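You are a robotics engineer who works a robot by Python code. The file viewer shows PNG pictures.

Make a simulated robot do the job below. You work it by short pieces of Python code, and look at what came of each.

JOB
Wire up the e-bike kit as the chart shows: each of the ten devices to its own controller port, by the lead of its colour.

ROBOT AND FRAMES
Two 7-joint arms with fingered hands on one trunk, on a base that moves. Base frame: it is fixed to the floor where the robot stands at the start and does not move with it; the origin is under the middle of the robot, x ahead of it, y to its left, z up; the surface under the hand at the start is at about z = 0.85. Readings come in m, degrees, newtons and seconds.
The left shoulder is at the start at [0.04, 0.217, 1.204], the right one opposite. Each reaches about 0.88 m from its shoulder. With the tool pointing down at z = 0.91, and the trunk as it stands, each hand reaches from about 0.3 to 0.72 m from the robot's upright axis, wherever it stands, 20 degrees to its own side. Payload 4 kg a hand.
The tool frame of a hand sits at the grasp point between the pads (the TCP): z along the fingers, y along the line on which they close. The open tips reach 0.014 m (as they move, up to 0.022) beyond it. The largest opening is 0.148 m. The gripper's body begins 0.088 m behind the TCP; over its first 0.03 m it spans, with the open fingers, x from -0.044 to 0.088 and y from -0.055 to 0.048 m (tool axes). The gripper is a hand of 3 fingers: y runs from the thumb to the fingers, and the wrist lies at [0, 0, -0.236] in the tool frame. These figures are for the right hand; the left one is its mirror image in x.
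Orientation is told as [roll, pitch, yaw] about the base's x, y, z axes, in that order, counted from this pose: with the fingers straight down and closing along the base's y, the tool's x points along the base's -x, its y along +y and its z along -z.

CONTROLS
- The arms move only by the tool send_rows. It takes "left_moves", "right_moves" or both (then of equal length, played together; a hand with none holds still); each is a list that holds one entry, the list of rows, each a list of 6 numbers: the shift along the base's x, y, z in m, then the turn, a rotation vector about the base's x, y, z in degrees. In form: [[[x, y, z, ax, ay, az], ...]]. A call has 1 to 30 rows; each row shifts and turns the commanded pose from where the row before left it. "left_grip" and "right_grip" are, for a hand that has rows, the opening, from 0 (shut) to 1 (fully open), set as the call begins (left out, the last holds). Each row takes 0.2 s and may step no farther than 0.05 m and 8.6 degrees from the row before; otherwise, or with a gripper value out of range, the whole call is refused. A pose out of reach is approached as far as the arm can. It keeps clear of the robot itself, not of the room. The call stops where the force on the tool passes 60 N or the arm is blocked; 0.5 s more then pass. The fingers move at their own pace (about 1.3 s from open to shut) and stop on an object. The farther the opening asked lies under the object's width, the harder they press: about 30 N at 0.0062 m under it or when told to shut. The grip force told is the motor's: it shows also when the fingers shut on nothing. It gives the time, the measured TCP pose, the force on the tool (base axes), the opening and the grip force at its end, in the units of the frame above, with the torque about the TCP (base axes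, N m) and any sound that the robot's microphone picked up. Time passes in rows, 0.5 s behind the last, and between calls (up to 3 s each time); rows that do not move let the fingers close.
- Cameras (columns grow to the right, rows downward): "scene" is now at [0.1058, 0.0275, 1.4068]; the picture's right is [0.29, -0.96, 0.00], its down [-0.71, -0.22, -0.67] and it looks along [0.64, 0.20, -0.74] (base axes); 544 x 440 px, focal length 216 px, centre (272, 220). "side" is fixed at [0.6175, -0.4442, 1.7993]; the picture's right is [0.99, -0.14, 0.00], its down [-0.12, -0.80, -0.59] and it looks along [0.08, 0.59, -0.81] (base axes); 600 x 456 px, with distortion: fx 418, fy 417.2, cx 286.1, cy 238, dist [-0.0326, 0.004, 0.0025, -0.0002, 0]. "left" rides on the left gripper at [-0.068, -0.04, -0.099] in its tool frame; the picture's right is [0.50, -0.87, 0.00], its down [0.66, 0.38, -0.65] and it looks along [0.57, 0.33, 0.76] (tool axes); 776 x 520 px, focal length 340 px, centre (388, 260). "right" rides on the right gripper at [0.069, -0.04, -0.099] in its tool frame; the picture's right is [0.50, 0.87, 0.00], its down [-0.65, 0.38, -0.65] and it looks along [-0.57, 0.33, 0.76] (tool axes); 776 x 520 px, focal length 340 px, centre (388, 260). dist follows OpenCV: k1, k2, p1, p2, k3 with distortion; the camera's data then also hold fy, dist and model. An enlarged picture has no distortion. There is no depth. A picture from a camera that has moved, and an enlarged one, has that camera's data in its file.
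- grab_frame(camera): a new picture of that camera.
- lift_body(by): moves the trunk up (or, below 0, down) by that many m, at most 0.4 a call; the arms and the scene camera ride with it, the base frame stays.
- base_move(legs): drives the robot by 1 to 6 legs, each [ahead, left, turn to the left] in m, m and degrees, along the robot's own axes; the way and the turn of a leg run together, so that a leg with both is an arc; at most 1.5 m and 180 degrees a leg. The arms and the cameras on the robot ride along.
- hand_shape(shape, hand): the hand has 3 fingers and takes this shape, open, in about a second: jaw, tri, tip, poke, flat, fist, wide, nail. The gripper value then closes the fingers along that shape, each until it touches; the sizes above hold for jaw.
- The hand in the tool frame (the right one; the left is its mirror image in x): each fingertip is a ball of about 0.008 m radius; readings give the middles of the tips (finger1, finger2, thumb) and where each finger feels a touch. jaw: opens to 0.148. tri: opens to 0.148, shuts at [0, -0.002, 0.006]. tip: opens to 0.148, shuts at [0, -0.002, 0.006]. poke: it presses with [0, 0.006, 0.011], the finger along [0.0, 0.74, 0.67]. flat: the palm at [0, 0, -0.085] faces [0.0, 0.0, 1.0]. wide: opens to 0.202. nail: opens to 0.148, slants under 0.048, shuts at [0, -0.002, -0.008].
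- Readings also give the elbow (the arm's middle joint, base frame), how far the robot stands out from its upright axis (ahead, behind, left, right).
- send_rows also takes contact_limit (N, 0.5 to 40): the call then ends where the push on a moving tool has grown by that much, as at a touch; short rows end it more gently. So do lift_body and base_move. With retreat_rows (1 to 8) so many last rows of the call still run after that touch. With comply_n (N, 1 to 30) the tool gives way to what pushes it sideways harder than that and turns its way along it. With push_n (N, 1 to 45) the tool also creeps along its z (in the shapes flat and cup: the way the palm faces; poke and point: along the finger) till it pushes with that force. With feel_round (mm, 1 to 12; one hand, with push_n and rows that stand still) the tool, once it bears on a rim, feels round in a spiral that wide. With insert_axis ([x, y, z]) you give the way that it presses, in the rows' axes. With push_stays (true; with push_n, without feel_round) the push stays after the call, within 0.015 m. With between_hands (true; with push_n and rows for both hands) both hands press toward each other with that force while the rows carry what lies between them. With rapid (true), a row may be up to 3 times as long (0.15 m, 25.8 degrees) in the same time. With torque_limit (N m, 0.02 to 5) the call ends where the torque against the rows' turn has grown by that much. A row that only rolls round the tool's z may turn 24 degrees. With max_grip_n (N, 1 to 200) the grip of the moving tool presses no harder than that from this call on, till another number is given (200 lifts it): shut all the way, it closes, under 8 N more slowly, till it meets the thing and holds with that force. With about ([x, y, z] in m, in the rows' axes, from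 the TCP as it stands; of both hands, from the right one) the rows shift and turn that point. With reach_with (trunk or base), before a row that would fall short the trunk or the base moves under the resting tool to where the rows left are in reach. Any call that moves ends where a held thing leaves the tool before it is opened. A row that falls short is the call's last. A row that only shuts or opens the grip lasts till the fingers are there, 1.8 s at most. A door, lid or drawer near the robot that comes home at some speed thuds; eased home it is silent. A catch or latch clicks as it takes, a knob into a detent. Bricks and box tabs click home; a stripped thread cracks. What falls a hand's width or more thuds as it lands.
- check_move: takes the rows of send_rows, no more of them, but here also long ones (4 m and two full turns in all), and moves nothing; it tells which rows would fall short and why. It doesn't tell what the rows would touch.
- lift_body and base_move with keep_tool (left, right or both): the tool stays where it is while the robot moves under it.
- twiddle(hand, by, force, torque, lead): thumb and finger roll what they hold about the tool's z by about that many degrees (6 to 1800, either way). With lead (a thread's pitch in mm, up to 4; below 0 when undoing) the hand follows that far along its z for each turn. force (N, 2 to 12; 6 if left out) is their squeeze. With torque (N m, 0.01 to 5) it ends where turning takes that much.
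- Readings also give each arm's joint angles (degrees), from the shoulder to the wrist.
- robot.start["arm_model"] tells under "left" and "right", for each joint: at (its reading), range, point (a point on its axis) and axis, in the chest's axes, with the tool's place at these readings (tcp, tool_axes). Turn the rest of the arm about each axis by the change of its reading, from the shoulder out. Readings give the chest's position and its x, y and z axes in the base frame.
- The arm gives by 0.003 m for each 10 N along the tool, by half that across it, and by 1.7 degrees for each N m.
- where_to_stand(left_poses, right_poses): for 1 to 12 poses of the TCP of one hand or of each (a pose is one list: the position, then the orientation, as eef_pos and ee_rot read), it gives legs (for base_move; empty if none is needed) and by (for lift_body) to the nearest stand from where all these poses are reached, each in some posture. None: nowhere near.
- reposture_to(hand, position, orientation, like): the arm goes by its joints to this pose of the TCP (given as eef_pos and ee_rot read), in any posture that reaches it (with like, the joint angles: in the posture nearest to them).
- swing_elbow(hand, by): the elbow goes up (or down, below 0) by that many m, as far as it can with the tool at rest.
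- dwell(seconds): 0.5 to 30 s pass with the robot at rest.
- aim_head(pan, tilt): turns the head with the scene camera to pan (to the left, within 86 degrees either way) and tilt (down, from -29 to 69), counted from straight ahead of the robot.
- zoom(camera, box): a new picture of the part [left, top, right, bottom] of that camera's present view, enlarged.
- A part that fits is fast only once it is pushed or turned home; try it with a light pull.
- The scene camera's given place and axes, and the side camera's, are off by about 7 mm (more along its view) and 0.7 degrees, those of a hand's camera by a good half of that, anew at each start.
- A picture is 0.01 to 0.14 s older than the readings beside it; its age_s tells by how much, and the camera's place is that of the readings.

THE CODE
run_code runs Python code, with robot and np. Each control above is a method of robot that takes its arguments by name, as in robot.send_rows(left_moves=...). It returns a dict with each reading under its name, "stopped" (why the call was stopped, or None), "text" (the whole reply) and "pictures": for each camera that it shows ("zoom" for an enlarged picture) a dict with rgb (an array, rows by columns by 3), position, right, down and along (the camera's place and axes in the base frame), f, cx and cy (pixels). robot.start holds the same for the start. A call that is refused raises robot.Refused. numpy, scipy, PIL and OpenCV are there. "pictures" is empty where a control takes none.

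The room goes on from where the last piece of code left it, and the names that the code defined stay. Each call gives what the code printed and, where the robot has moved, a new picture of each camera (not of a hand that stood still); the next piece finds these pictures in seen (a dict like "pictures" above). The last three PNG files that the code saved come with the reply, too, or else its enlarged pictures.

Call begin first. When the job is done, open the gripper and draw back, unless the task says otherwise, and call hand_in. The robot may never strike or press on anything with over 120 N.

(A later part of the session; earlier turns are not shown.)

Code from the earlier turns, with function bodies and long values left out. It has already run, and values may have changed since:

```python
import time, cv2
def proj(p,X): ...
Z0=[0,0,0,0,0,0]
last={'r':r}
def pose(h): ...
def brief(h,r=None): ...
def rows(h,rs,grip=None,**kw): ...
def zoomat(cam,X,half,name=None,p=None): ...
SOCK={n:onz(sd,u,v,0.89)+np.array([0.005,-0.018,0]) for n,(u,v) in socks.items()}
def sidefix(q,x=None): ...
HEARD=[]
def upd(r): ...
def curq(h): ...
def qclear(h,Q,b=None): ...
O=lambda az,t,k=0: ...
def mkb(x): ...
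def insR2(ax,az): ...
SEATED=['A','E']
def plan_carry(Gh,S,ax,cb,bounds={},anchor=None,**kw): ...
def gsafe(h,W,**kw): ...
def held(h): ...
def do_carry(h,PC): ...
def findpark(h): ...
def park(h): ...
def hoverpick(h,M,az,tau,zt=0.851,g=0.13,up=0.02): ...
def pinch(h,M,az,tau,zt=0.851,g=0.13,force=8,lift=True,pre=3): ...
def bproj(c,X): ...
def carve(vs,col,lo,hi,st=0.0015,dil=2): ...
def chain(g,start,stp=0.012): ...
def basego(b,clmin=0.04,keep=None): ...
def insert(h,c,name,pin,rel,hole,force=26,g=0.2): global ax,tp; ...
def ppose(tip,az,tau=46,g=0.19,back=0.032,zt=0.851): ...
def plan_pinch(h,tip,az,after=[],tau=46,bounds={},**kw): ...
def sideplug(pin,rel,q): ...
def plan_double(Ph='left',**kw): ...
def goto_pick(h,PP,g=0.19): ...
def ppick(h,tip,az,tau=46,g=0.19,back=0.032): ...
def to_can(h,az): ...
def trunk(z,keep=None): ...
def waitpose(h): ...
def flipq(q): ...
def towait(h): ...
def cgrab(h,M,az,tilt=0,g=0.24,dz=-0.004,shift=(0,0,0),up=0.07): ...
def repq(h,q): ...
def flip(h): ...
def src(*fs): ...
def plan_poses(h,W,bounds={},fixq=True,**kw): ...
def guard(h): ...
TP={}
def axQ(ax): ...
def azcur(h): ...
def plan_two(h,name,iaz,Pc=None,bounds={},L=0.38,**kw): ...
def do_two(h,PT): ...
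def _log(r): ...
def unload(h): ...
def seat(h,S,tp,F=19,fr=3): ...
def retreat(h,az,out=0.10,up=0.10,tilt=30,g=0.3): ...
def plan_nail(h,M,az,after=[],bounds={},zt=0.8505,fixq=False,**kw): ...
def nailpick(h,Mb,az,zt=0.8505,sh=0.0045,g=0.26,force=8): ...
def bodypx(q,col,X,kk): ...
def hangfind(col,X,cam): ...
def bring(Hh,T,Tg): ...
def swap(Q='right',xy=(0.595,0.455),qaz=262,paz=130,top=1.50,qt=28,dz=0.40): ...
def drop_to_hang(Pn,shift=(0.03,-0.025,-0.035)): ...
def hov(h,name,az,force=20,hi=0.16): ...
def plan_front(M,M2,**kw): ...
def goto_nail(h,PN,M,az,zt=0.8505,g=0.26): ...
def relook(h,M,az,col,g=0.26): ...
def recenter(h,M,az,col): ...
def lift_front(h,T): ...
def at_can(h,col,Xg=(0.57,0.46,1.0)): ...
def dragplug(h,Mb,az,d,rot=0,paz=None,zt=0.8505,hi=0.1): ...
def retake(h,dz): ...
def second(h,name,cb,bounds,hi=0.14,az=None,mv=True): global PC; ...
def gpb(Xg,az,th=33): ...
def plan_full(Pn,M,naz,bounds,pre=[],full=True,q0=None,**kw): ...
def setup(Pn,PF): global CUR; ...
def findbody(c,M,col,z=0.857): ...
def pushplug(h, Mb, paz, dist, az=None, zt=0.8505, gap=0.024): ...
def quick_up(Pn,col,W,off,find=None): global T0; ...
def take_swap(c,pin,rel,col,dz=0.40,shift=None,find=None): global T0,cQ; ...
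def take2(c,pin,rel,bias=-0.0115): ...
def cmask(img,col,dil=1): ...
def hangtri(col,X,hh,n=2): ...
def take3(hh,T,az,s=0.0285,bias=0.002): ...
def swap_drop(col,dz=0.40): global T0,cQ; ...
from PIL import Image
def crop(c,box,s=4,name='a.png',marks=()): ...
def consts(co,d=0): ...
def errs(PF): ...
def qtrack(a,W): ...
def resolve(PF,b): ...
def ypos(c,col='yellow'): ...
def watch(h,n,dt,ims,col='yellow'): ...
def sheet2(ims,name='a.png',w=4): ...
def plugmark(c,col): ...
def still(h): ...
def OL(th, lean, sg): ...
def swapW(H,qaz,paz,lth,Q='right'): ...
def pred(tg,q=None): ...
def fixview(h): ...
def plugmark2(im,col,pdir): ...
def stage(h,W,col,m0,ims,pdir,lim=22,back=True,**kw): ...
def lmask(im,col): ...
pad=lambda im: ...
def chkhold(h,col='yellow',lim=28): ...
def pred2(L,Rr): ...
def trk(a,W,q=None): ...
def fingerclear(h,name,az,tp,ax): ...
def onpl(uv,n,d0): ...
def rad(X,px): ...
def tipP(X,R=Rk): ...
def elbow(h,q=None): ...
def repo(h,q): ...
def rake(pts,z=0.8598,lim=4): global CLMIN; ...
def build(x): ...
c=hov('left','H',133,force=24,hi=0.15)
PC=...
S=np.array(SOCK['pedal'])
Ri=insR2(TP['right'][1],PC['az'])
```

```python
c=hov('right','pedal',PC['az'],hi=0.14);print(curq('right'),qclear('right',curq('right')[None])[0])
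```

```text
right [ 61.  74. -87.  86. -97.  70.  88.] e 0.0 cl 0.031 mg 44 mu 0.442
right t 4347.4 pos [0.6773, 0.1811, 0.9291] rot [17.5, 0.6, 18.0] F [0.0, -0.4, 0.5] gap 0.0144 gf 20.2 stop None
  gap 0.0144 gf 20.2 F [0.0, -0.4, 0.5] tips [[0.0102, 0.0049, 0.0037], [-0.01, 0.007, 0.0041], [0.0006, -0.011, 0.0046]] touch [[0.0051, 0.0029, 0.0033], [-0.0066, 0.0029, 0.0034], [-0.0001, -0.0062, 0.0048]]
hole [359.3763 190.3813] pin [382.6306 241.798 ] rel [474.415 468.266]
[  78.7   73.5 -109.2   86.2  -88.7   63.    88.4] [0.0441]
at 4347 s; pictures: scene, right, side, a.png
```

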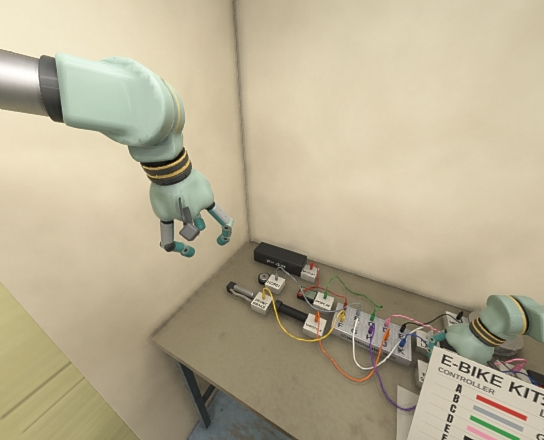

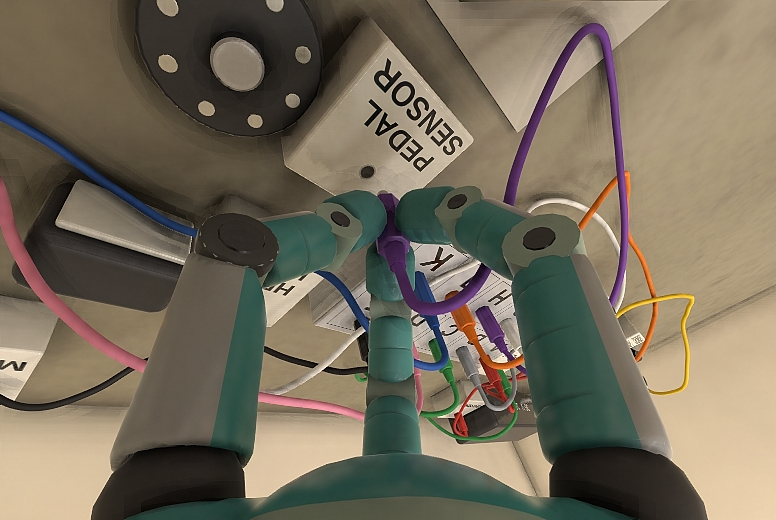

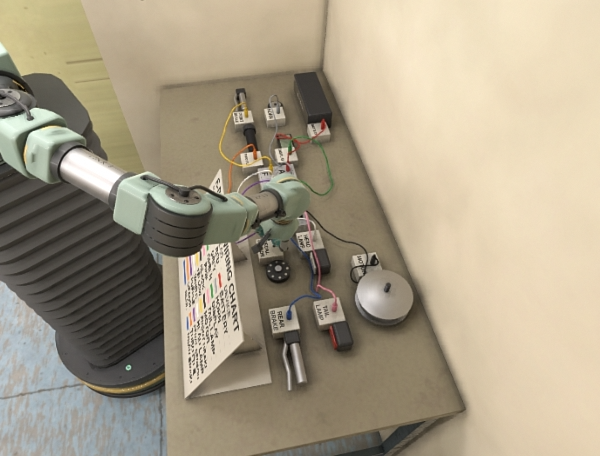

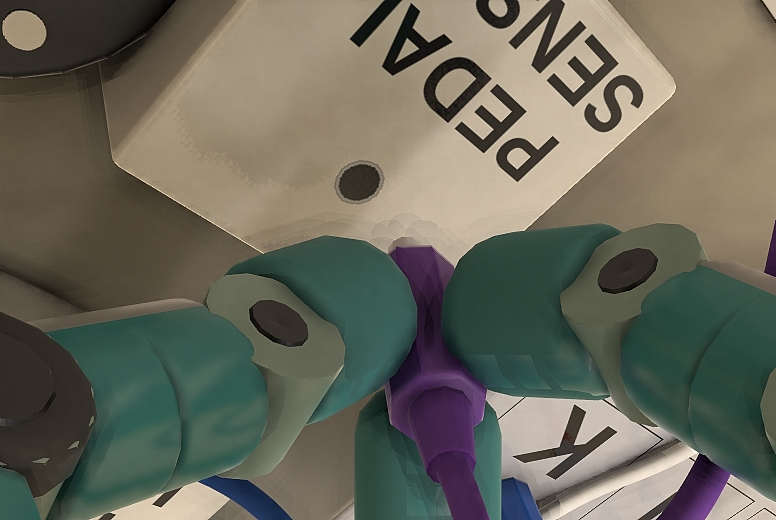

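```python
ok=insert('right',c,'pedal',(405,254),(451,469),(359.5,182))
print(HEARD[-3:],len(SEATED),SEATED)
```

```text
tp [-0.0003 -0.0037  0.034 ] ax [-0.0123 -0.1409  0.9899] theta 8.1 grip from tip 0.0303 [0.  0.9 1.  0.2]
hole px [359.5 182. ] vs map [-0.0011 -0.0011  0.    ] tip-hole [0.0002 0.0066 0.0101] tilt [-9.  -2.8  0. ]
stop stopped in row 13 (right hand): the force on the tool changed by as mu tip rel [-0.0016 -0.0009 -0.0047] F [1.88, 0.74, -0.78]
  gap 0.0145 gf 26.0 F [2.1, 0.8, -0.8] tips [[0.01, 0.0047, 0.0037], [-0.01, 0.007, 0.0041], [0.0006, -0.011, 0.0046]] touch [[0.0052, 0.0031, 0.0032], [-0.0062, 0.0024, 0.004], [0.0, -0.0063, 0.0036]]
   HEARD snap
push 19 tip rel [ 0.0012 -0.0006 -0.0128] [1.8, -1.1, 15.7]
  gap 0.0149 gf 25.9 F [4.7, 0.7, 1.4] tips [[0.0085, 0.005, 0.0035], [-0.01, 0.007, 0.0041], [0.0004, -0.0114, 0.0042]] touch [[0.0043, 0.003, 0.0025], [-0.0069, 0.0039, 0.0043], [-0.0001, -0.0063, 0.0036]]
right t 4364.1 pos [0.6748, 0.1819, 0.9974] rot [8.2, 0.7, 17.9] F [1.2, -0.6, -0.7] gap 0.0299 gf 0.1 stop None
pedal SEATED
[(4021.2, 'snap'), (4298.3, 'snap'), (4354.7, 'snap')] 20 ['A', 'E', 'motor', 'battery', 'G', 'head', 'D', 'tail', 'display', 'C', 'throttle', 'J', 'horn', 'B', 'K', 'rbrake', 'fbrake', 'F', 'H', 'pedal']
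at 4364 s; pictures: scene, right, side
```

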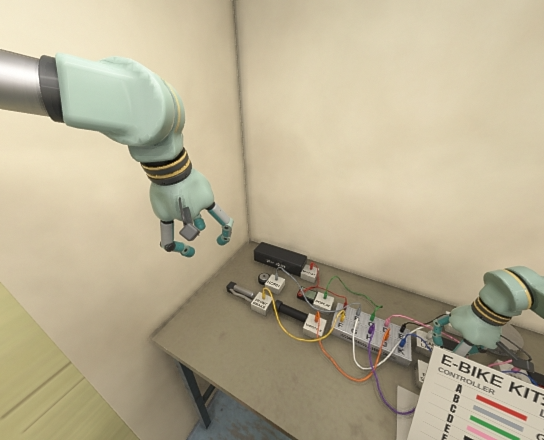

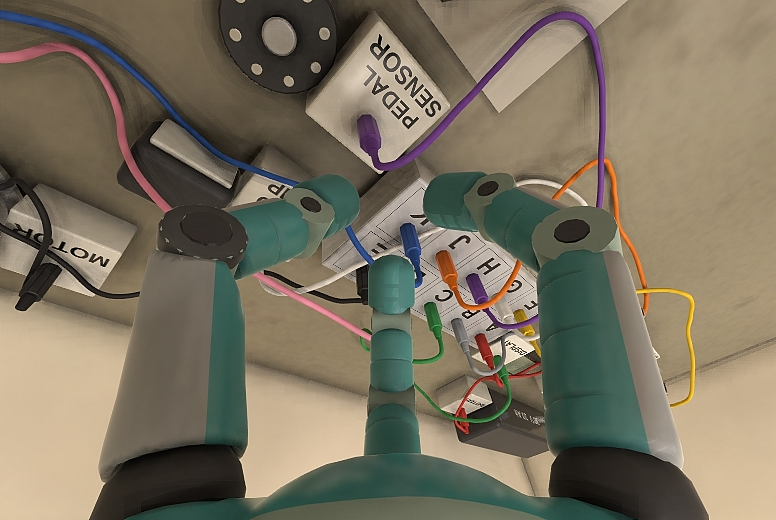

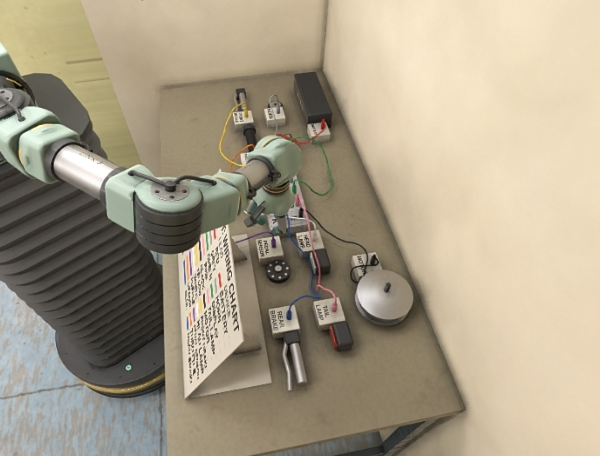

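```python
r=retreat('right',288,0.03,0.2,tilt=25,g=0.5)
P,R=pose('right');gsafe('right',[(np.array([0.52,0.22,1.33]),O(290,35))],step=0.02,grip=1.0)
park('right');rows('left',[Z0]*5,grip=1.0)
print(HEARD)
q1=zoomat('side',np.array([0.735,0.355,0.90]),50,'a.png');q2=zoomat('side',np.array([0.77,0.63,0.90]),62,'b.png');q3=zoomat('side',np.array([0.79,0.08,0.90]),82,'c.png')
```

```text
right [  97.   83.  -84.   87. -105.  117.   71.] e 0.0 cl 0.028 mg 45 mu 0.443
right t 4372.8 pos [0.6842, 0.153, 1.1966] rot [24.8, -0.2, 18.0] F [-0.5, -0.4, 0.3] gap 0.0733 gf 0.0 stop None
right [108.  88. -69. 116. -87. 121. 102.] e 0.0 cl 0.125 mg 28 mu 0.414
transit score 0.052 [[148.0, 30.0, -125.0, 113.0, -38.0, 76.0, -60.0]]
[(800.6, 'snap'), (1068.3, 'snap'), (1398.0, 'snap'), (1502.3, 'thud'), (1940.0, 'snap'), (1992.2, 'snap'), (2270.0, 'snap'), (2336.1, 'snap'), (2476.3, 'thud, thud'), (2791.4, 'snap'), (2850.1, 'snap'), (3073.2, 'snap'), (3124.9, 'snap'), (3322.2, 'snap'), (3373.4, 'snap'), (3563.5, 'snap'), (3622.8, 'snap'), (3695.5, 'thud, thud'), (3783.4, 'thud'), (3964.0, 'snap'), (4021.2, 'snap'), (4298.3, 'snap'), (4354.7, 'snap')]
at 4384 s; pictures: scene, right, left, side, a.png, b.png, c.png
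```

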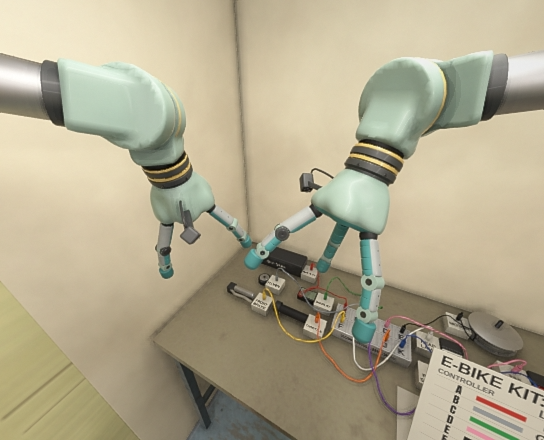

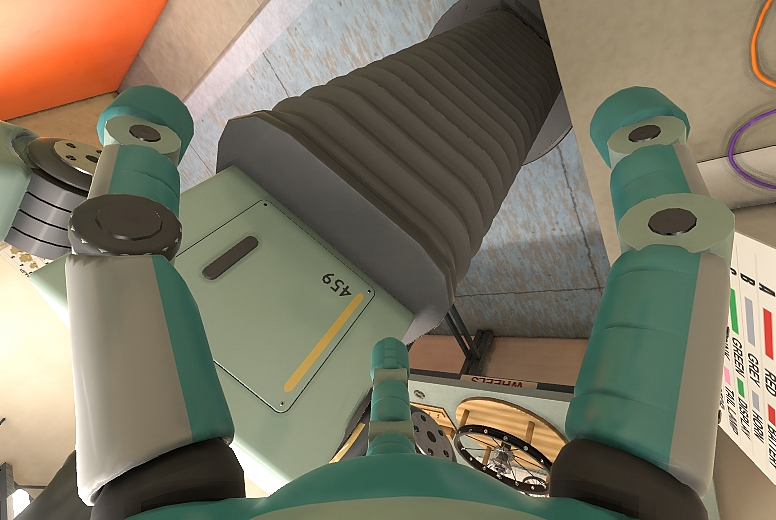

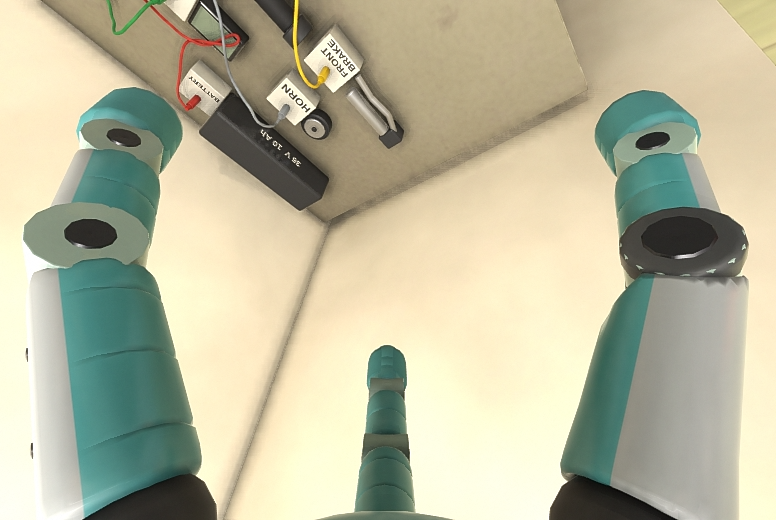

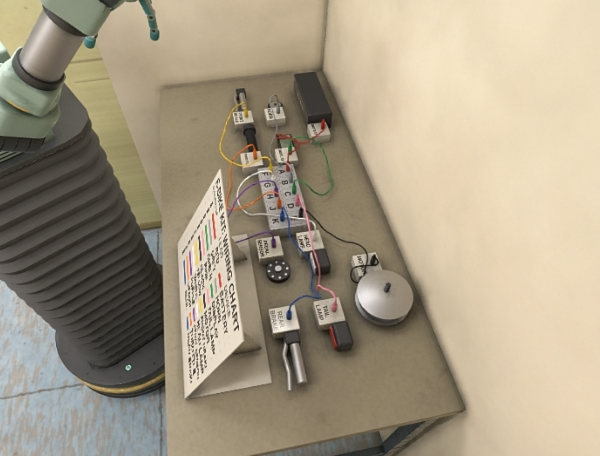

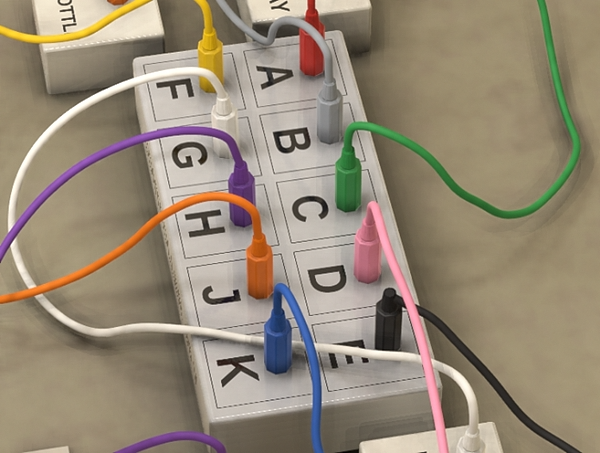

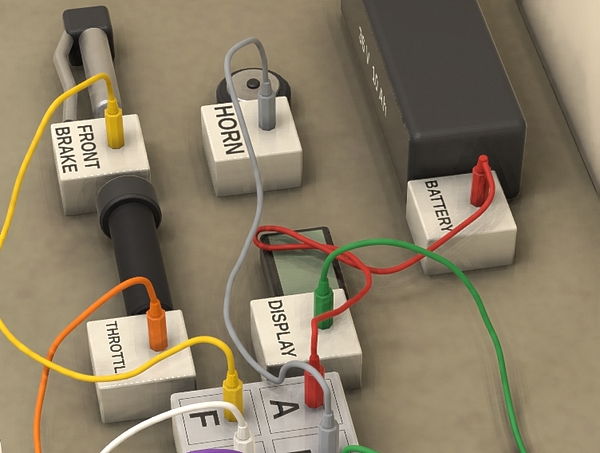

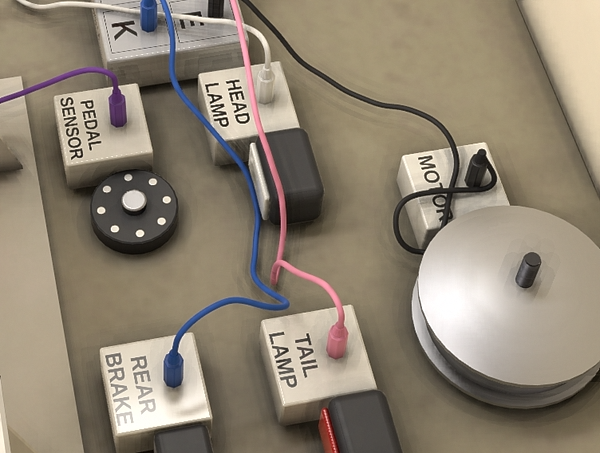

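```python
tiles=[]
for n in ['A','B','C','D','E','F','G','H','J','K','battery','horn','display','tail','motor','fbrake','head','pedal','throttle','rbrake']:
    S=np.array(SOCK[n]);q=sidefix(zoomat('side',S+[0,0,0.018],26));p=proj(q,S+[0,0,0.018]);u,v=int(p[0]),int(p[1])
    im=np.pad(q['rgb'],((200,200),(200,200),(0,0)))[v+200-130:v+200+130,u+200-100:u+200+100].copy();cv2.putText(im,n,(4,18),0,0.6,(0,0,255),2);tiles.append(im)
Image.fromarray(np.vstack([np.hstack(tiles[i:i+5]) for i in range(0,20,5)])).save('a.png')
upd(robot.aim_head(pan=-60,tilt=45));q=zoomat('scene',np.array([0.49,0.05,0.99]),110,'b.png')
```

```text
at 4386 s; pictures: scene, side, a.png, b.png
```

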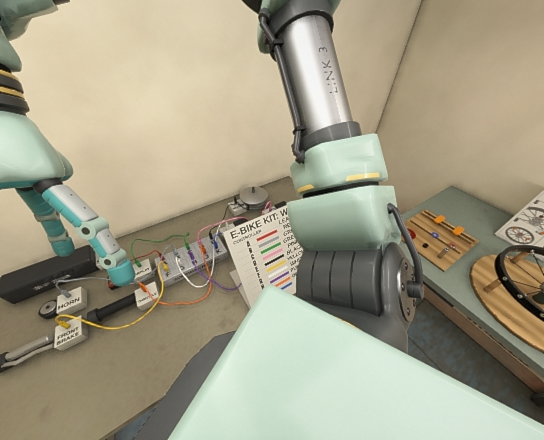

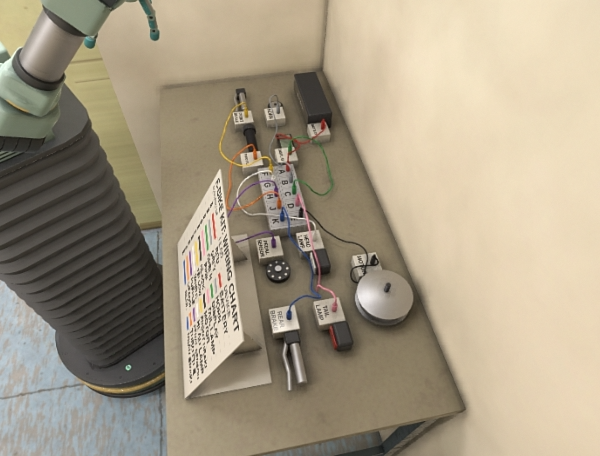

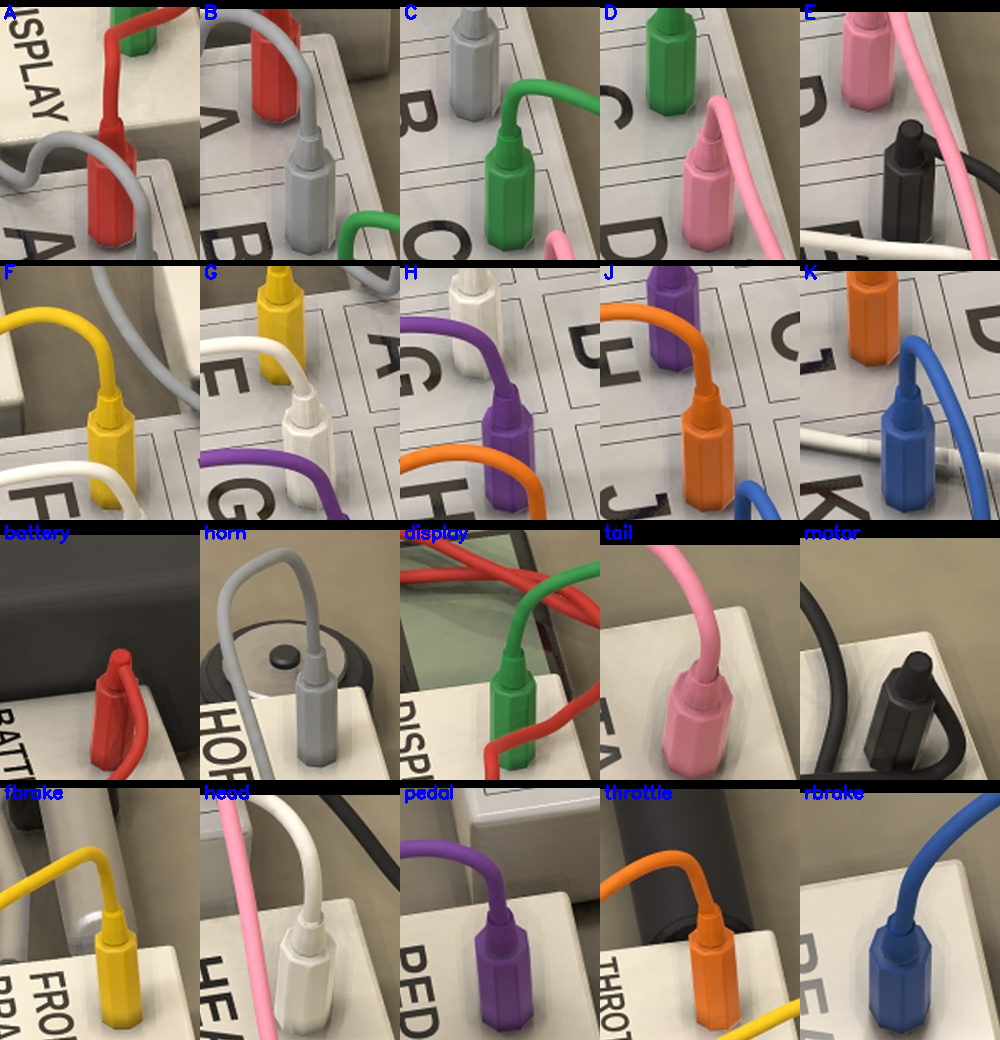

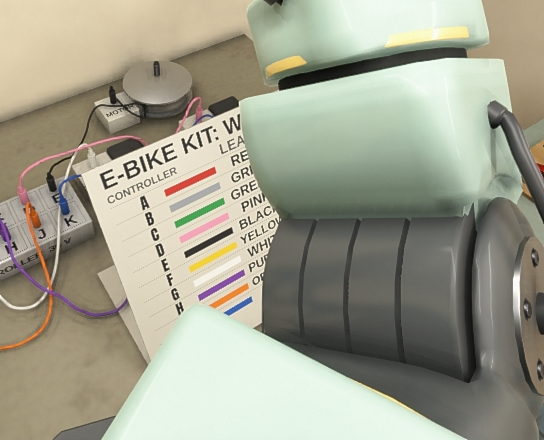

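```python
upd(robot.aim_head(pan=0,tilt=45))
a=robot.start['pictures']['side']['rgb'];b=robot.grab_frame(camera='side')['pictures']['side']['rgb']
cr_=lambda im:cv2.resize(im[60:420,150:450],None,fx=2.2,fy=2.2,interpolation=cv2.INTER_CUBIC)
Image.fromarray(np.hstack([cr_(a),cr_(b)])).save('a.png')
for h in ['left','right']: brief(h);print(last['r'].get(h+'_touch'))
```

```text
left t 4387.7 pos [0.4061, 0.7074, 1.3303] rot [16.3, 7.6, -95.9] F [0.0, -0.5, 0.9] gap 0.1474 gf 0.2 stop None
None
right t 4387.7 pos [0.3853, 0.4813, 1.3546] rot [-24.4, -14.8, -146.1] F [0.0, 0.0, 0.3] gap 0.1473 gf 0.0 stop None
None
at 4388 s; pictures: scene, side, a.png
```

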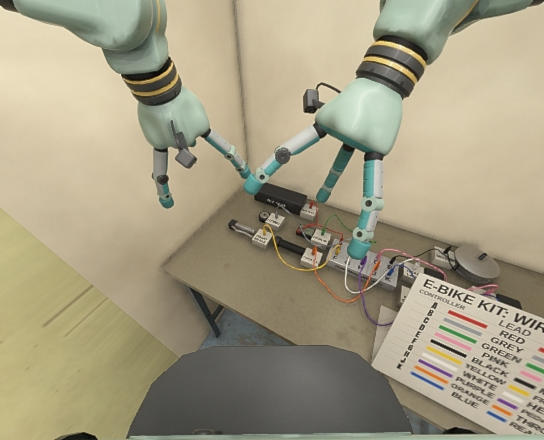

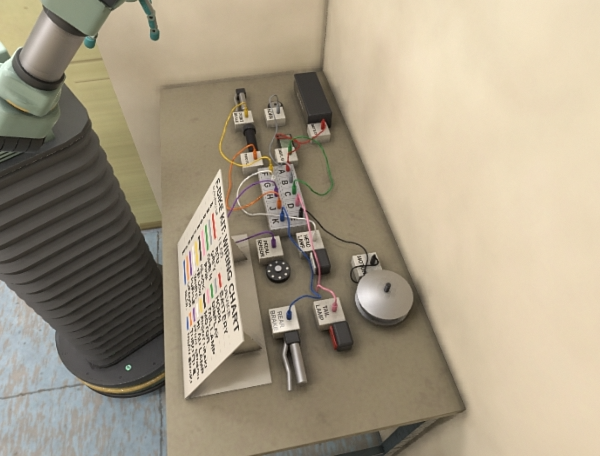

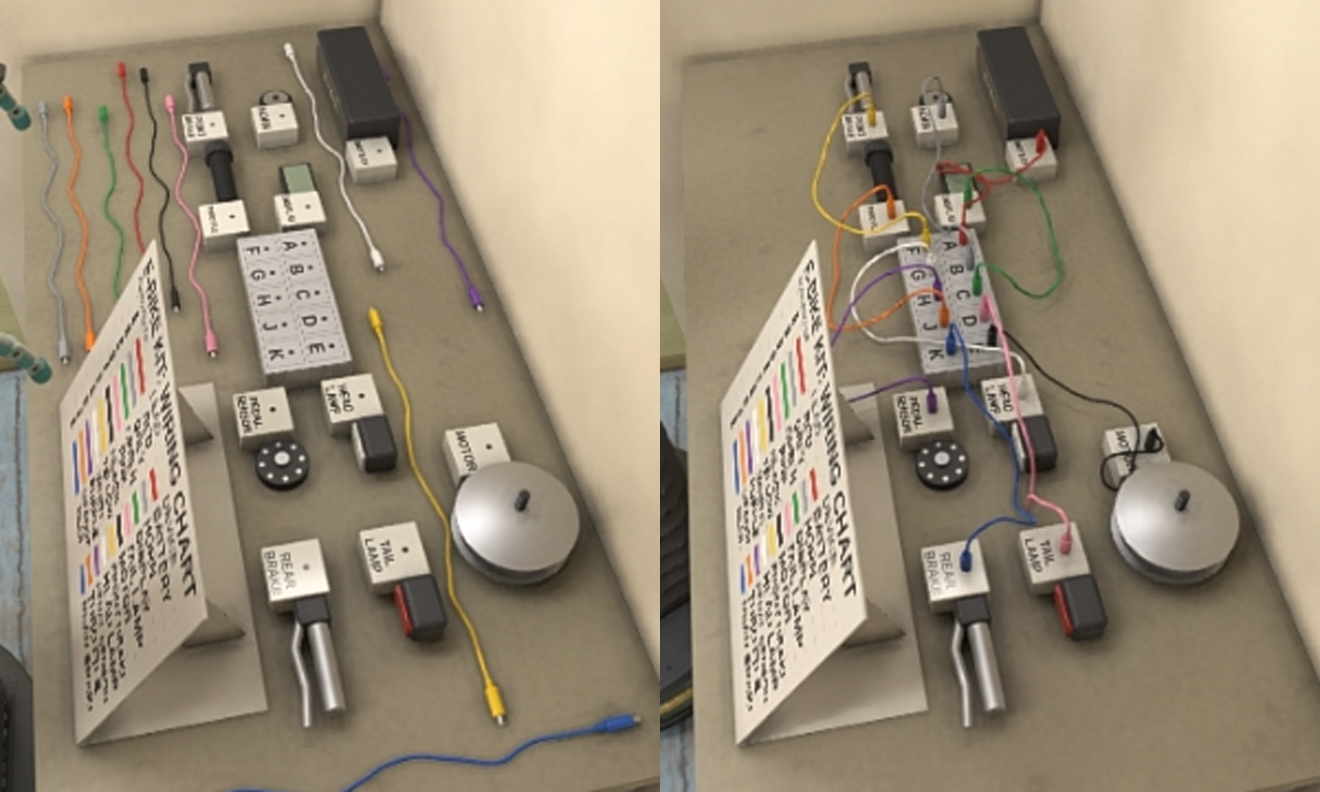

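Request:
hand_in()

```text
Handed in.
```

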